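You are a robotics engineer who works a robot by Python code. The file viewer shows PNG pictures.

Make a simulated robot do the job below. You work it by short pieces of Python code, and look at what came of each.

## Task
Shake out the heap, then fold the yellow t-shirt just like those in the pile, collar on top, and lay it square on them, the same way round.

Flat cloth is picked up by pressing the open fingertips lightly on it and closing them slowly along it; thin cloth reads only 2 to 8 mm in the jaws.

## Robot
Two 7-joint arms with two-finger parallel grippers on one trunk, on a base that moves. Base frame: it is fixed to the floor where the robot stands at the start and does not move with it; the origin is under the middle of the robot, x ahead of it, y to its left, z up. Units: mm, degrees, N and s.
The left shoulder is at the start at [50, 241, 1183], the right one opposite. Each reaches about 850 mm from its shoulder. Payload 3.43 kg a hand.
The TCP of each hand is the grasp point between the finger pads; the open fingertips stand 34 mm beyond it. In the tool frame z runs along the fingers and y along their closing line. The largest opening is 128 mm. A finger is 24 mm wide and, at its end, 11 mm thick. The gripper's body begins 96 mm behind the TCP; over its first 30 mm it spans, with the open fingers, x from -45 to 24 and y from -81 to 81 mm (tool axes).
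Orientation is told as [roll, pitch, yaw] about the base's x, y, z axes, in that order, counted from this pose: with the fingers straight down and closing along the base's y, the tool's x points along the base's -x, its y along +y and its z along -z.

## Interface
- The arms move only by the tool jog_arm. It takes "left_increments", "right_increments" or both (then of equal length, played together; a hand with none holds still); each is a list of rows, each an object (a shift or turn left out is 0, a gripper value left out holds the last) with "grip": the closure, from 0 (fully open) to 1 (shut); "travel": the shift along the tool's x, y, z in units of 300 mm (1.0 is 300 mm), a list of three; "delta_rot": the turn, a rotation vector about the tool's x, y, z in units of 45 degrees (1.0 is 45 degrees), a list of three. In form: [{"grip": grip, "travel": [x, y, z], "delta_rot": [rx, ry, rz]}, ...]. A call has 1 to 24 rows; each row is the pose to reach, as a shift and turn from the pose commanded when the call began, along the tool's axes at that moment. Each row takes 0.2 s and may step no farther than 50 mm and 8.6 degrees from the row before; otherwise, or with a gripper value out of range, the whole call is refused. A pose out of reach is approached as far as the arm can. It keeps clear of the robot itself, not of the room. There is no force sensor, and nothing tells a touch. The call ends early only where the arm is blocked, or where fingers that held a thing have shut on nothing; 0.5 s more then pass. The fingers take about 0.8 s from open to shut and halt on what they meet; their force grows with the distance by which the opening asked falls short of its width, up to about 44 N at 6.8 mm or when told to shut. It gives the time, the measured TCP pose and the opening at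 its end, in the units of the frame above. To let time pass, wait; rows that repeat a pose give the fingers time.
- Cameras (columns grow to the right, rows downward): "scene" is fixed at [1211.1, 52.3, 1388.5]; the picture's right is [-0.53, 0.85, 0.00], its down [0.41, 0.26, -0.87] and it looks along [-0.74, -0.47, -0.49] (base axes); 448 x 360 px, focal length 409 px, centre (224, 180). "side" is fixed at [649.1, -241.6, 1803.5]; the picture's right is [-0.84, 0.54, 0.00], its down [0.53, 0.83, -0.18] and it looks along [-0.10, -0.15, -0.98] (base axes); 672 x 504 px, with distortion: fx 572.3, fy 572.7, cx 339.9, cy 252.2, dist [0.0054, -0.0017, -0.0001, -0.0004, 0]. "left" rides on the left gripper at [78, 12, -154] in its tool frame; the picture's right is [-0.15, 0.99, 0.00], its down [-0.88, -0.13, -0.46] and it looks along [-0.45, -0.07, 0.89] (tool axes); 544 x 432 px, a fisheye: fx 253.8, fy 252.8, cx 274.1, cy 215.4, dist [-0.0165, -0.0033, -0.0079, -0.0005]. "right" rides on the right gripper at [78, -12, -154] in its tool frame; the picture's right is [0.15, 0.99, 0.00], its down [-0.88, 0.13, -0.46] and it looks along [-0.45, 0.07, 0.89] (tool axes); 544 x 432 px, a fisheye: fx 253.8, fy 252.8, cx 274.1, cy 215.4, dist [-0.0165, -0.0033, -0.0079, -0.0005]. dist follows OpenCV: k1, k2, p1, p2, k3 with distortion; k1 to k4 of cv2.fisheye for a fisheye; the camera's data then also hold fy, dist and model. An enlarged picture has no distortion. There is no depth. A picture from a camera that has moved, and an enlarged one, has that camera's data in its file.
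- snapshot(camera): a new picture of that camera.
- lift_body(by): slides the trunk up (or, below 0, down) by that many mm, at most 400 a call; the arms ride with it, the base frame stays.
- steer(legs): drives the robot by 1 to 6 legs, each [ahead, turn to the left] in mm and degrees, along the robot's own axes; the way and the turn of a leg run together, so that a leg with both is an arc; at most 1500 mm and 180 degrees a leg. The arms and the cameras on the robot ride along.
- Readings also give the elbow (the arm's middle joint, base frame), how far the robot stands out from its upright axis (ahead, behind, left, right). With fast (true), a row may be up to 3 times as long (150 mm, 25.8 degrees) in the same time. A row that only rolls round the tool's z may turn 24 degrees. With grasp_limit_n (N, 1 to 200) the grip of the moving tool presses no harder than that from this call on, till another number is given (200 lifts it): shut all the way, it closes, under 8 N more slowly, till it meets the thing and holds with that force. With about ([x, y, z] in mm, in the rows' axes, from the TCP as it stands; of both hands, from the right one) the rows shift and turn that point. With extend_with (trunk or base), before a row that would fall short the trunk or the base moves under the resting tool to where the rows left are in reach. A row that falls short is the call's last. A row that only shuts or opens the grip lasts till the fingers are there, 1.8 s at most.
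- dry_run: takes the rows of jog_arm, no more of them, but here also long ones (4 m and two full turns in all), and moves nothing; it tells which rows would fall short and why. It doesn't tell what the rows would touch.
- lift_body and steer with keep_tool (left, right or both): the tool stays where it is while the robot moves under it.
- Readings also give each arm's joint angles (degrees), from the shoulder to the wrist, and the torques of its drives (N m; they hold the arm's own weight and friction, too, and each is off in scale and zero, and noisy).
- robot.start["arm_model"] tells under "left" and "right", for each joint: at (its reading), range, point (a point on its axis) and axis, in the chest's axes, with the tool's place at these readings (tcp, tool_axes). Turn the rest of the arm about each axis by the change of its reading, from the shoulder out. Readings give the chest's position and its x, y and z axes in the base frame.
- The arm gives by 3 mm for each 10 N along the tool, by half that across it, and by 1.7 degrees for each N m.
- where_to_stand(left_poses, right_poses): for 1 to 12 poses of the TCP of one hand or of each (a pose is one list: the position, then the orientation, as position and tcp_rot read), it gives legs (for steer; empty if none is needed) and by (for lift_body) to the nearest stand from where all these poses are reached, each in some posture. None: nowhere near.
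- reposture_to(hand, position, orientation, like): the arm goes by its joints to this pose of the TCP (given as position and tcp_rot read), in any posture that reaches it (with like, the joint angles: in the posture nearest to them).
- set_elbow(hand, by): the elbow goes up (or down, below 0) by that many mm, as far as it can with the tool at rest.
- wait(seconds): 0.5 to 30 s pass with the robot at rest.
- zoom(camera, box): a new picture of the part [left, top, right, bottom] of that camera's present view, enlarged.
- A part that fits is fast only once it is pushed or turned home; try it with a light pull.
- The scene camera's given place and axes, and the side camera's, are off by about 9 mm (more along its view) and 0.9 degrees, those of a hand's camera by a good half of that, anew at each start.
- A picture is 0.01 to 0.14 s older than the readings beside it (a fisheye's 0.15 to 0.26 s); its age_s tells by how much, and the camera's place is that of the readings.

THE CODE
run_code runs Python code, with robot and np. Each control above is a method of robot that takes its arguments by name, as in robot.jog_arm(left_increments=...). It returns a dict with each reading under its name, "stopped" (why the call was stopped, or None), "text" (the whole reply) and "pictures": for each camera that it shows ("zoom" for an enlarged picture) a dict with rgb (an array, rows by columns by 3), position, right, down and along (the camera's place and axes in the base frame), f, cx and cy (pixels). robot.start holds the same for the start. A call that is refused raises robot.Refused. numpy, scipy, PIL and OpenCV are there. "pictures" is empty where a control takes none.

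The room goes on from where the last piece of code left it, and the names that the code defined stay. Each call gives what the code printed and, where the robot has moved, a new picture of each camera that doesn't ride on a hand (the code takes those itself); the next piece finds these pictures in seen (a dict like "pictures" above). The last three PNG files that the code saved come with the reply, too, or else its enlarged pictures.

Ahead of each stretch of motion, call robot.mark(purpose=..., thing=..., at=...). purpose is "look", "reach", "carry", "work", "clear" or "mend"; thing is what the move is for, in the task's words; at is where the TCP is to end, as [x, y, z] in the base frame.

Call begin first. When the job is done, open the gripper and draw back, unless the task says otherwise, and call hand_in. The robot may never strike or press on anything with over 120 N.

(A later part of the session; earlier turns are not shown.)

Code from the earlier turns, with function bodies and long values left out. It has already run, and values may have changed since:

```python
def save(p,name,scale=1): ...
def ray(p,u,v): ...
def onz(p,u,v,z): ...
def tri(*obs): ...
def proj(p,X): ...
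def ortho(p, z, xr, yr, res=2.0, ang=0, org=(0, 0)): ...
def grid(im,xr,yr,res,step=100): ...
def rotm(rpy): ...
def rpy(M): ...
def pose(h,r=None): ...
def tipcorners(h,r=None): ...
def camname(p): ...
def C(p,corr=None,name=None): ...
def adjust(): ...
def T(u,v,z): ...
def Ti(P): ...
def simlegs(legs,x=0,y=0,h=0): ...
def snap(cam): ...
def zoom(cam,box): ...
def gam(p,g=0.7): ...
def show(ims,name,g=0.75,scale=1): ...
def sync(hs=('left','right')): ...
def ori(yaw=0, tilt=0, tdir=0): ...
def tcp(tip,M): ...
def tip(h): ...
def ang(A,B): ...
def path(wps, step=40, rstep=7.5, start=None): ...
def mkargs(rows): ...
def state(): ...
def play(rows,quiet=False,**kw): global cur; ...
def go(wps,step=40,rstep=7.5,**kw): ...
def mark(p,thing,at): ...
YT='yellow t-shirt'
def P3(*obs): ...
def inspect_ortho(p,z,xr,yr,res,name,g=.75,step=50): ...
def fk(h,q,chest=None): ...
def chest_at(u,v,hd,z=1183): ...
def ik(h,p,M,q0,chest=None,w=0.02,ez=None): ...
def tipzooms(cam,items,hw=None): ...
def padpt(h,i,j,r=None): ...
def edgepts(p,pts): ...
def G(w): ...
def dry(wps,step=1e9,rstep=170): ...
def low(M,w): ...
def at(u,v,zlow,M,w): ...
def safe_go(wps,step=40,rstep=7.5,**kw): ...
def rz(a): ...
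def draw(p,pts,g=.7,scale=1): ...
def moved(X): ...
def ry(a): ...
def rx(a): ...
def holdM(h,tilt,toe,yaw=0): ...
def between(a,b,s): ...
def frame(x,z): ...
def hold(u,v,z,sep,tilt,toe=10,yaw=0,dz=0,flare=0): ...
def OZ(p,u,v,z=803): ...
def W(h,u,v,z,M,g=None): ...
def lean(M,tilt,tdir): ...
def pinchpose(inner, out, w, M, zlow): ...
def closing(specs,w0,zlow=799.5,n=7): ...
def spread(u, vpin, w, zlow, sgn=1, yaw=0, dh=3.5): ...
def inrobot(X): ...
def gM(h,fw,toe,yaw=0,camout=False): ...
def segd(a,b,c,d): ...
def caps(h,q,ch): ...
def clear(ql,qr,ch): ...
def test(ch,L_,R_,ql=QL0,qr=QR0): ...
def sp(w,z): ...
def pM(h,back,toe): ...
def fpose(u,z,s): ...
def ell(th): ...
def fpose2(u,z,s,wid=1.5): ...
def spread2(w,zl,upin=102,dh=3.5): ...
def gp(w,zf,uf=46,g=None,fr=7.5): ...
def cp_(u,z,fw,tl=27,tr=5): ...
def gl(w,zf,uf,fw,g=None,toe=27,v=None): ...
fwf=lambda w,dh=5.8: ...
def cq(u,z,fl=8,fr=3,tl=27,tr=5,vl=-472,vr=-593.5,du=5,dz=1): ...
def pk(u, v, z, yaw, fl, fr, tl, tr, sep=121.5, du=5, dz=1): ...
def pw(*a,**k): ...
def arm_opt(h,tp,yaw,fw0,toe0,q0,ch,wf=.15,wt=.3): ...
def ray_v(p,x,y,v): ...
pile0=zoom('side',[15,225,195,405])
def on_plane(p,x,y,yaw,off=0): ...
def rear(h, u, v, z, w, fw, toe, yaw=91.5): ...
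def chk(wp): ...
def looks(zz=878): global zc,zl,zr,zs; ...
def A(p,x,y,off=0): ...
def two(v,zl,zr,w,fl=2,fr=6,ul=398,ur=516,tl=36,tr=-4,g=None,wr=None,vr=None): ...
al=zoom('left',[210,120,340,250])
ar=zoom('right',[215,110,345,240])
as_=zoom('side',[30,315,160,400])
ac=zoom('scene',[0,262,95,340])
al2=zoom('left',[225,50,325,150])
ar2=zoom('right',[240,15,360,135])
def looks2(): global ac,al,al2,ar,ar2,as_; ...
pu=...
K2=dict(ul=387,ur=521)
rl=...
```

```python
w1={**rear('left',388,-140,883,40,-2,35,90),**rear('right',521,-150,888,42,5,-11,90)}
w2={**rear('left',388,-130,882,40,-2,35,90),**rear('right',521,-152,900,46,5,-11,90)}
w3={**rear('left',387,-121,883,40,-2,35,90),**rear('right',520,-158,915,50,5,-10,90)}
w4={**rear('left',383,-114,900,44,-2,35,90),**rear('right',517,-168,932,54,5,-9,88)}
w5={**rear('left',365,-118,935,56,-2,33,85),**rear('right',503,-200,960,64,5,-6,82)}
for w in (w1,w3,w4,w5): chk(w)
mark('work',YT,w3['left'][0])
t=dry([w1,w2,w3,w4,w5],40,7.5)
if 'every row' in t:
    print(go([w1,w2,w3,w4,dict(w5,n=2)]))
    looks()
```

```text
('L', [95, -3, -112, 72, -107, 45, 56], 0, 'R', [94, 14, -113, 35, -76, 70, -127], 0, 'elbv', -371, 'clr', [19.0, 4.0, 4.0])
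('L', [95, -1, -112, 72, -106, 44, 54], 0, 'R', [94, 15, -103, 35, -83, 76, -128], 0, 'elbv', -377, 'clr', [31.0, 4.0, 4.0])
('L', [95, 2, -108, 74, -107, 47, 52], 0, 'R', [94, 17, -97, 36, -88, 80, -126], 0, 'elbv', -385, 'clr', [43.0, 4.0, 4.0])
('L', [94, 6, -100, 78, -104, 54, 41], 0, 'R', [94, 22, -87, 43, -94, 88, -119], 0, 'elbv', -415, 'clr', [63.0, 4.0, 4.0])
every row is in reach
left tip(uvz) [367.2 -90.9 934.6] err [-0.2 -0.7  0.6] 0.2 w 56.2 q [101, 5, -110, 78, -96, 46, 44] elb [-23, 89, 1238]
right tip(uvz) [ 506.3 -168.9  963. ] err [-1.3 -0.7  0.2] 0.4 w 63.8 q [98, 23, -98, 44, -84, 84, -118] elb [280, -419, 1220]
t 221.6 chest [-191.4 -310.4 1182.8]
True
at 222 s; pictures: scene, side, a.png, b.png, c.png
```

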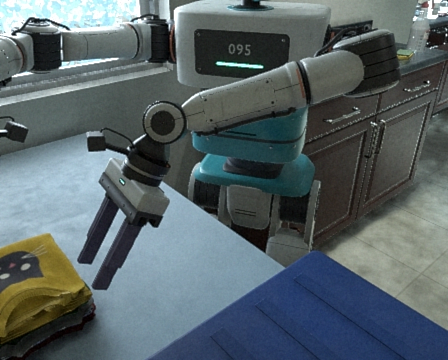

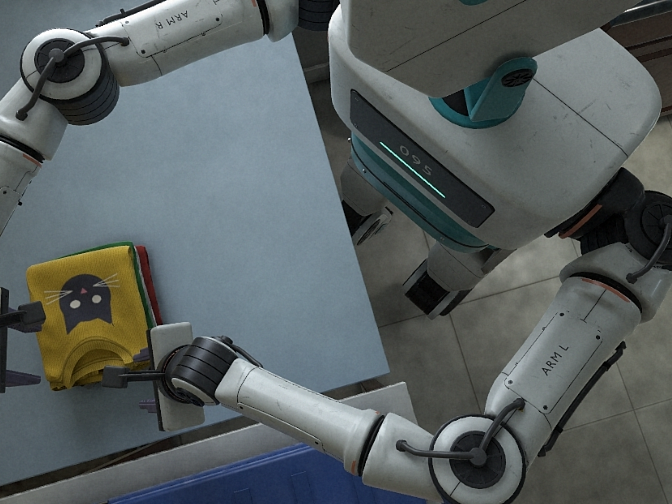

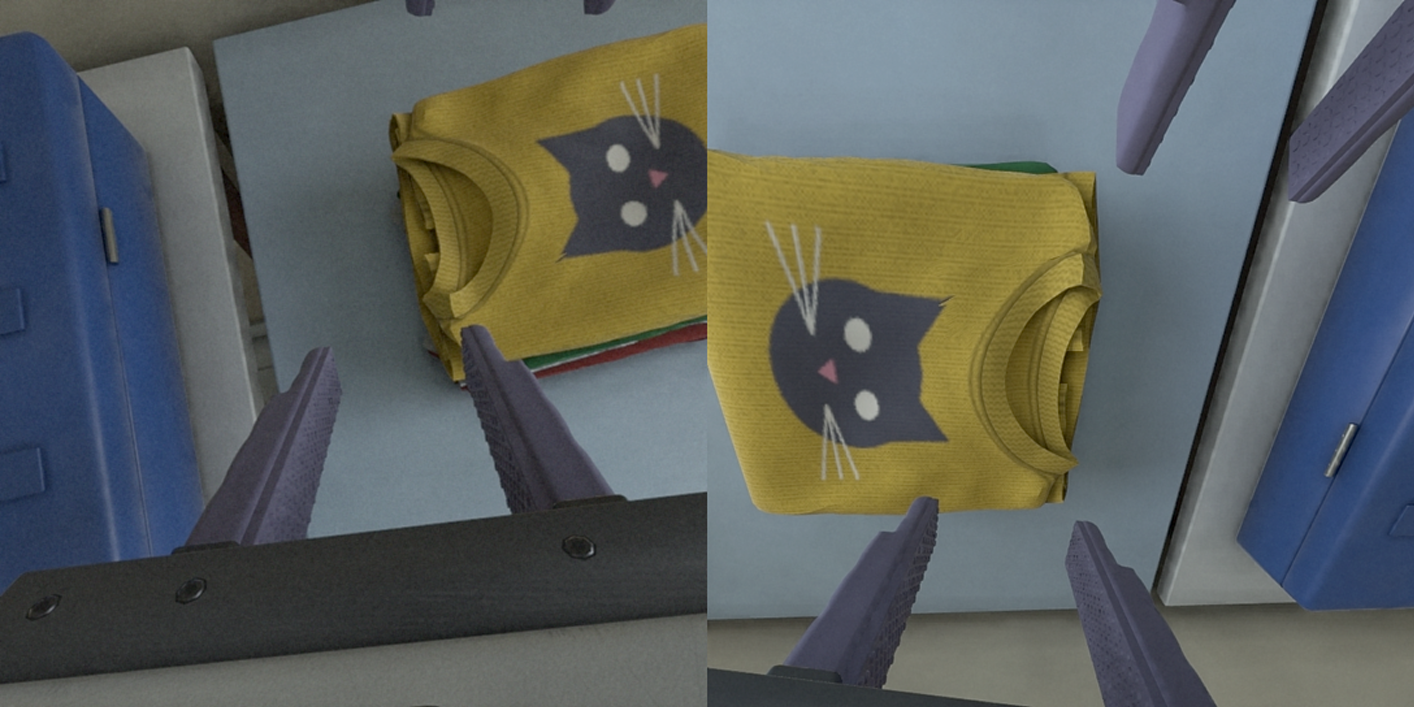

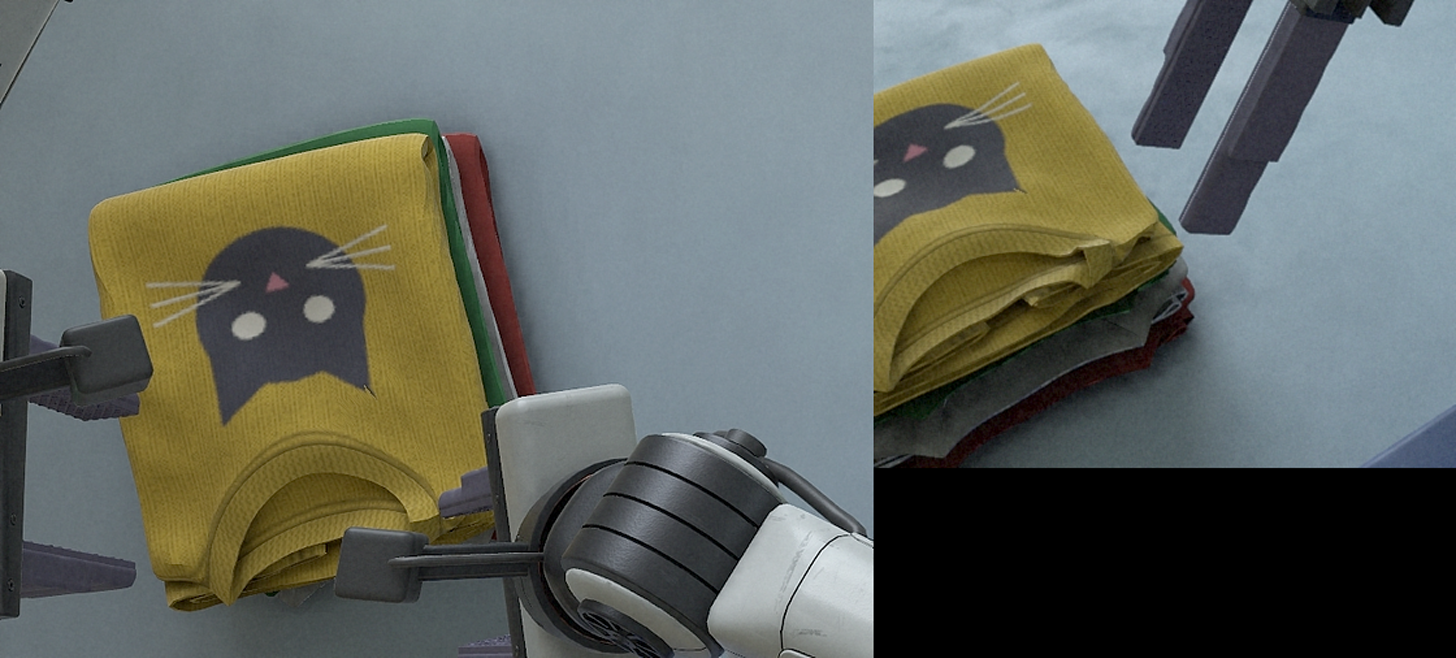

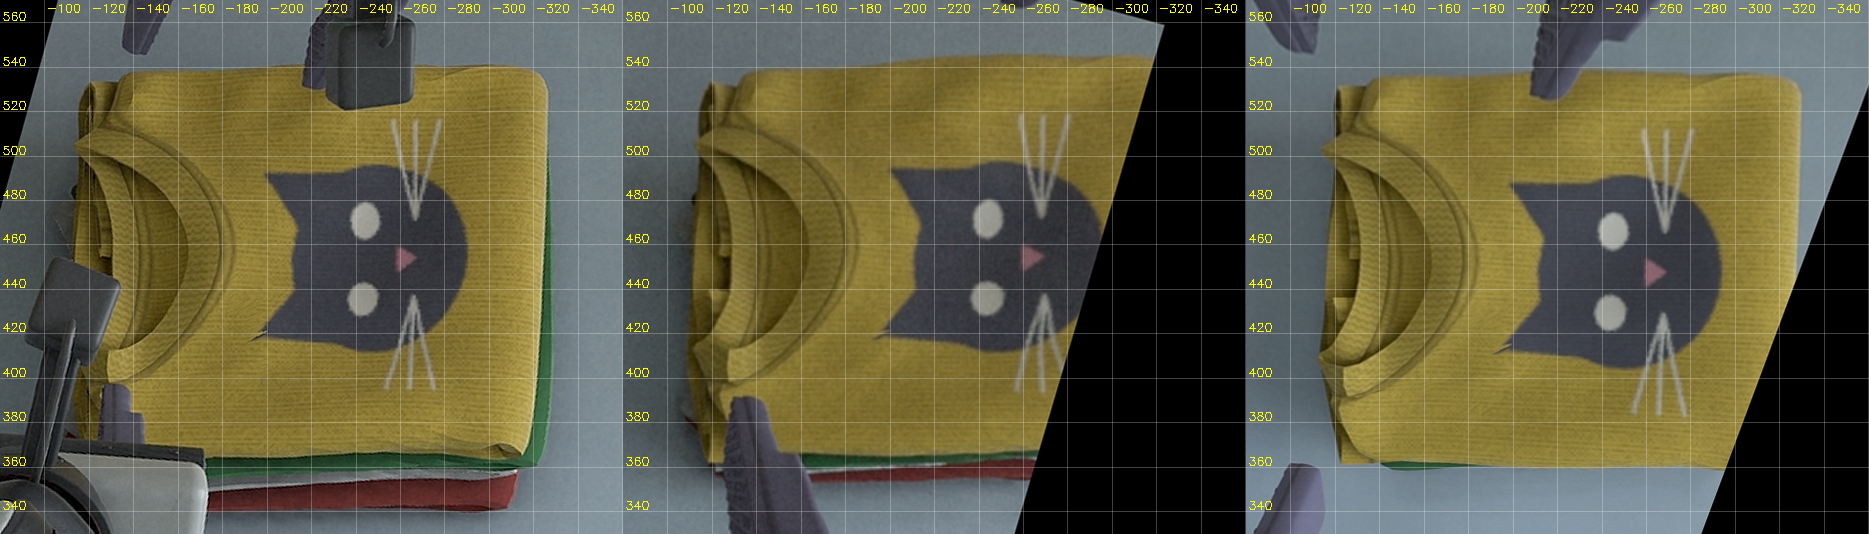

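```python
Ml=gM('left',0,20,55);Mr=gM('right',5,0,50)
wp={**W('left',200,-90,1000,Ml,0.0),**W('right',330,-450,1000,Mr,0.0)}
chk(wp)
mark('clear',YT,wp['right'][0])
print(safe_go([wp],step=35))
zs=zoom('side',[10,220,195,405]);zc=zoom('scene',[0,220,130,360]);pl=snap('left');pr=snap('right')
show([zs,zc],'a.png',scale=1.3);show([pl,pr],'b.png')
show([inspect_ortho(pile0,855,(330,570),(-360,-80),0.45,None,step=20),inspect_ortho(zs,880,(330,570),(-360,-80),0.45,None,step=20),inspect_ortho(zs,853,(330,570),(-360,-80),0.45,None,step=20)],'c.png')
```

```text
('L', [93, 24, -81, 103, -89, 80, 12], 0, 'R', [112, 86, -96, 118, -82, 99, -74], 0, 'elbv', -726, 'clr', [266.0, 4.0, 4.0])
left tip(uvz) [ 199.4  -90.6 1000.1] err [-0.7 -0.8  0.1] 0.4 w 128.1 q [112, 24, -102, 104, -75, 63, 10] elb [-104, 156, 1286]
right tip(uvz) [ 329.  -450.5 1000.4] err [-1.  -0.5  0.4] 0.1 w 127.9 q [112, 86, -95, 119, -82, 99, -74] elb [177, -727, 1196]
t 224.0 chest [-191.4 -310.3 1182. ]
True
at 224 s; pictures: scene, side, a.png, b.png, c.png
```

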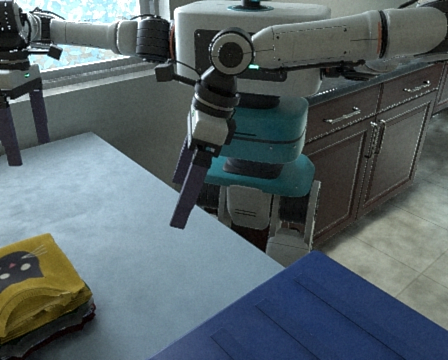

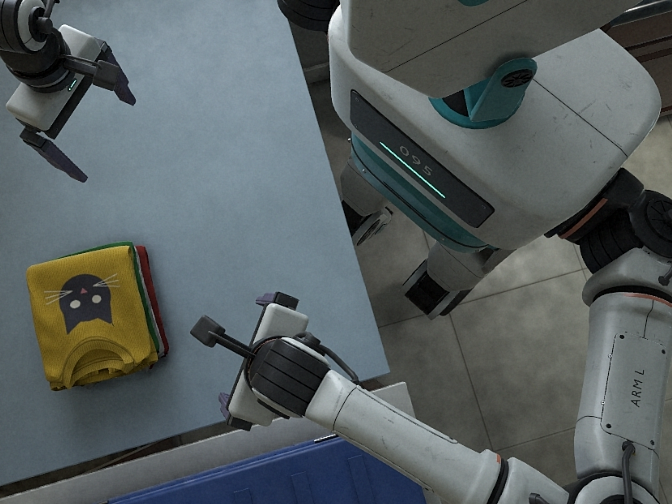

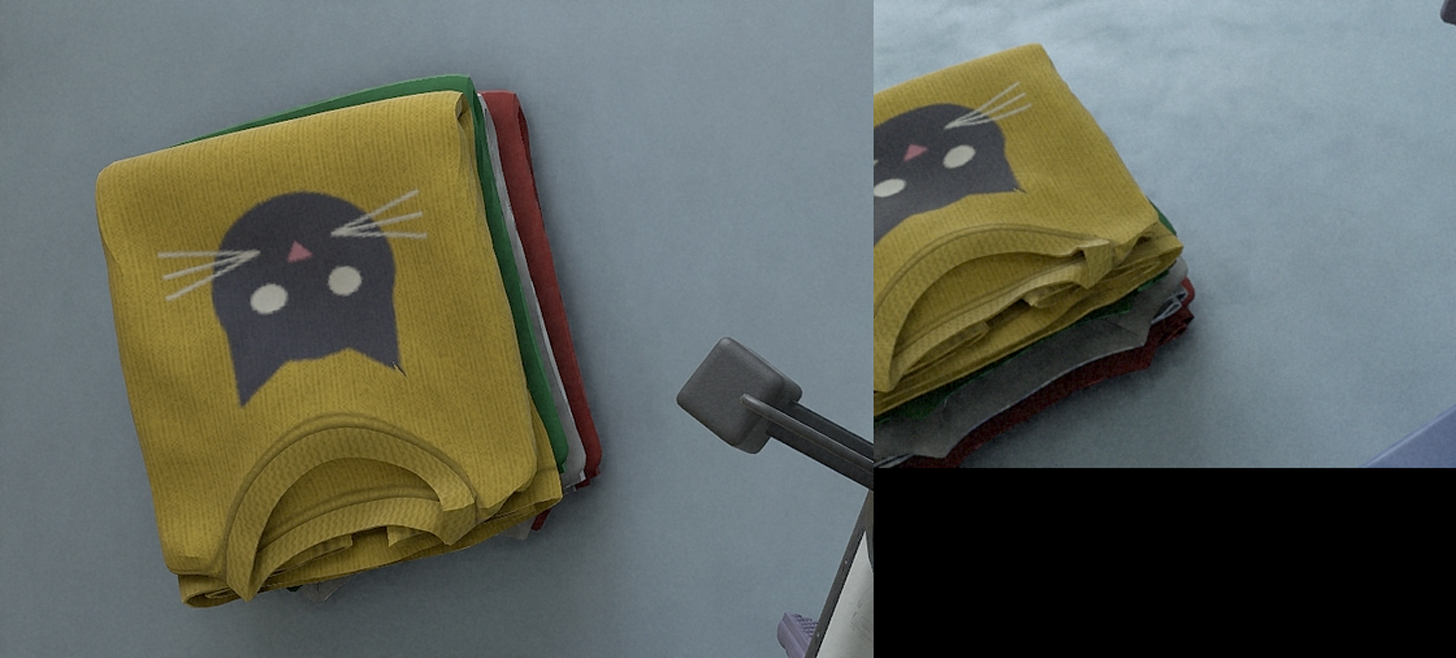

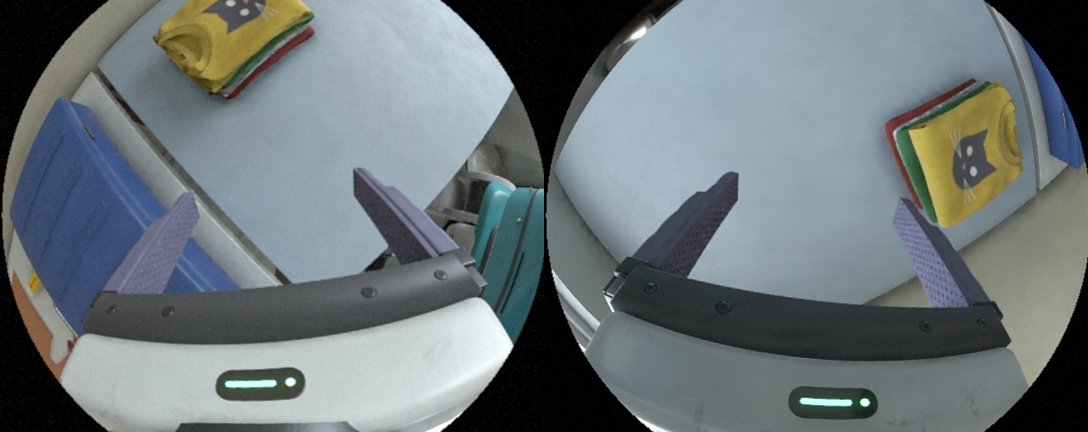

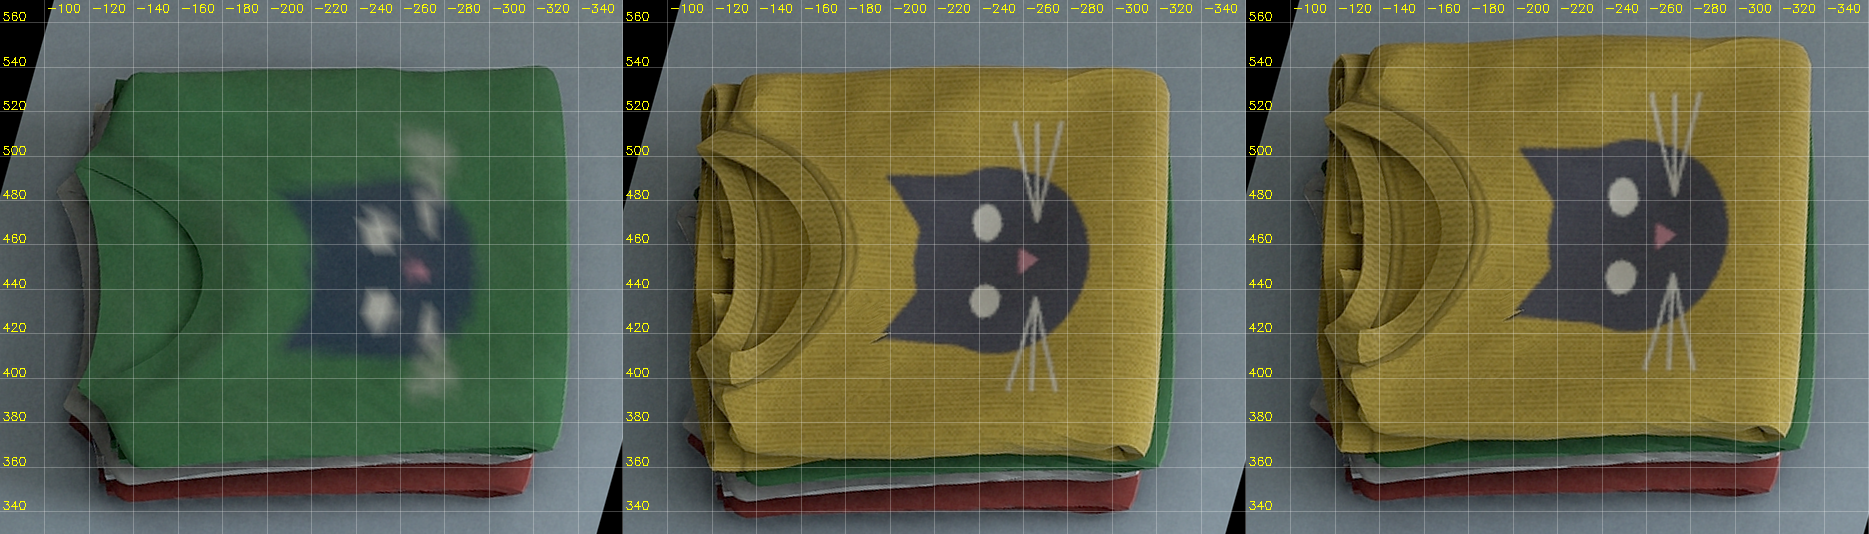

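Request:
hand_in()

```text
Handed in.
```

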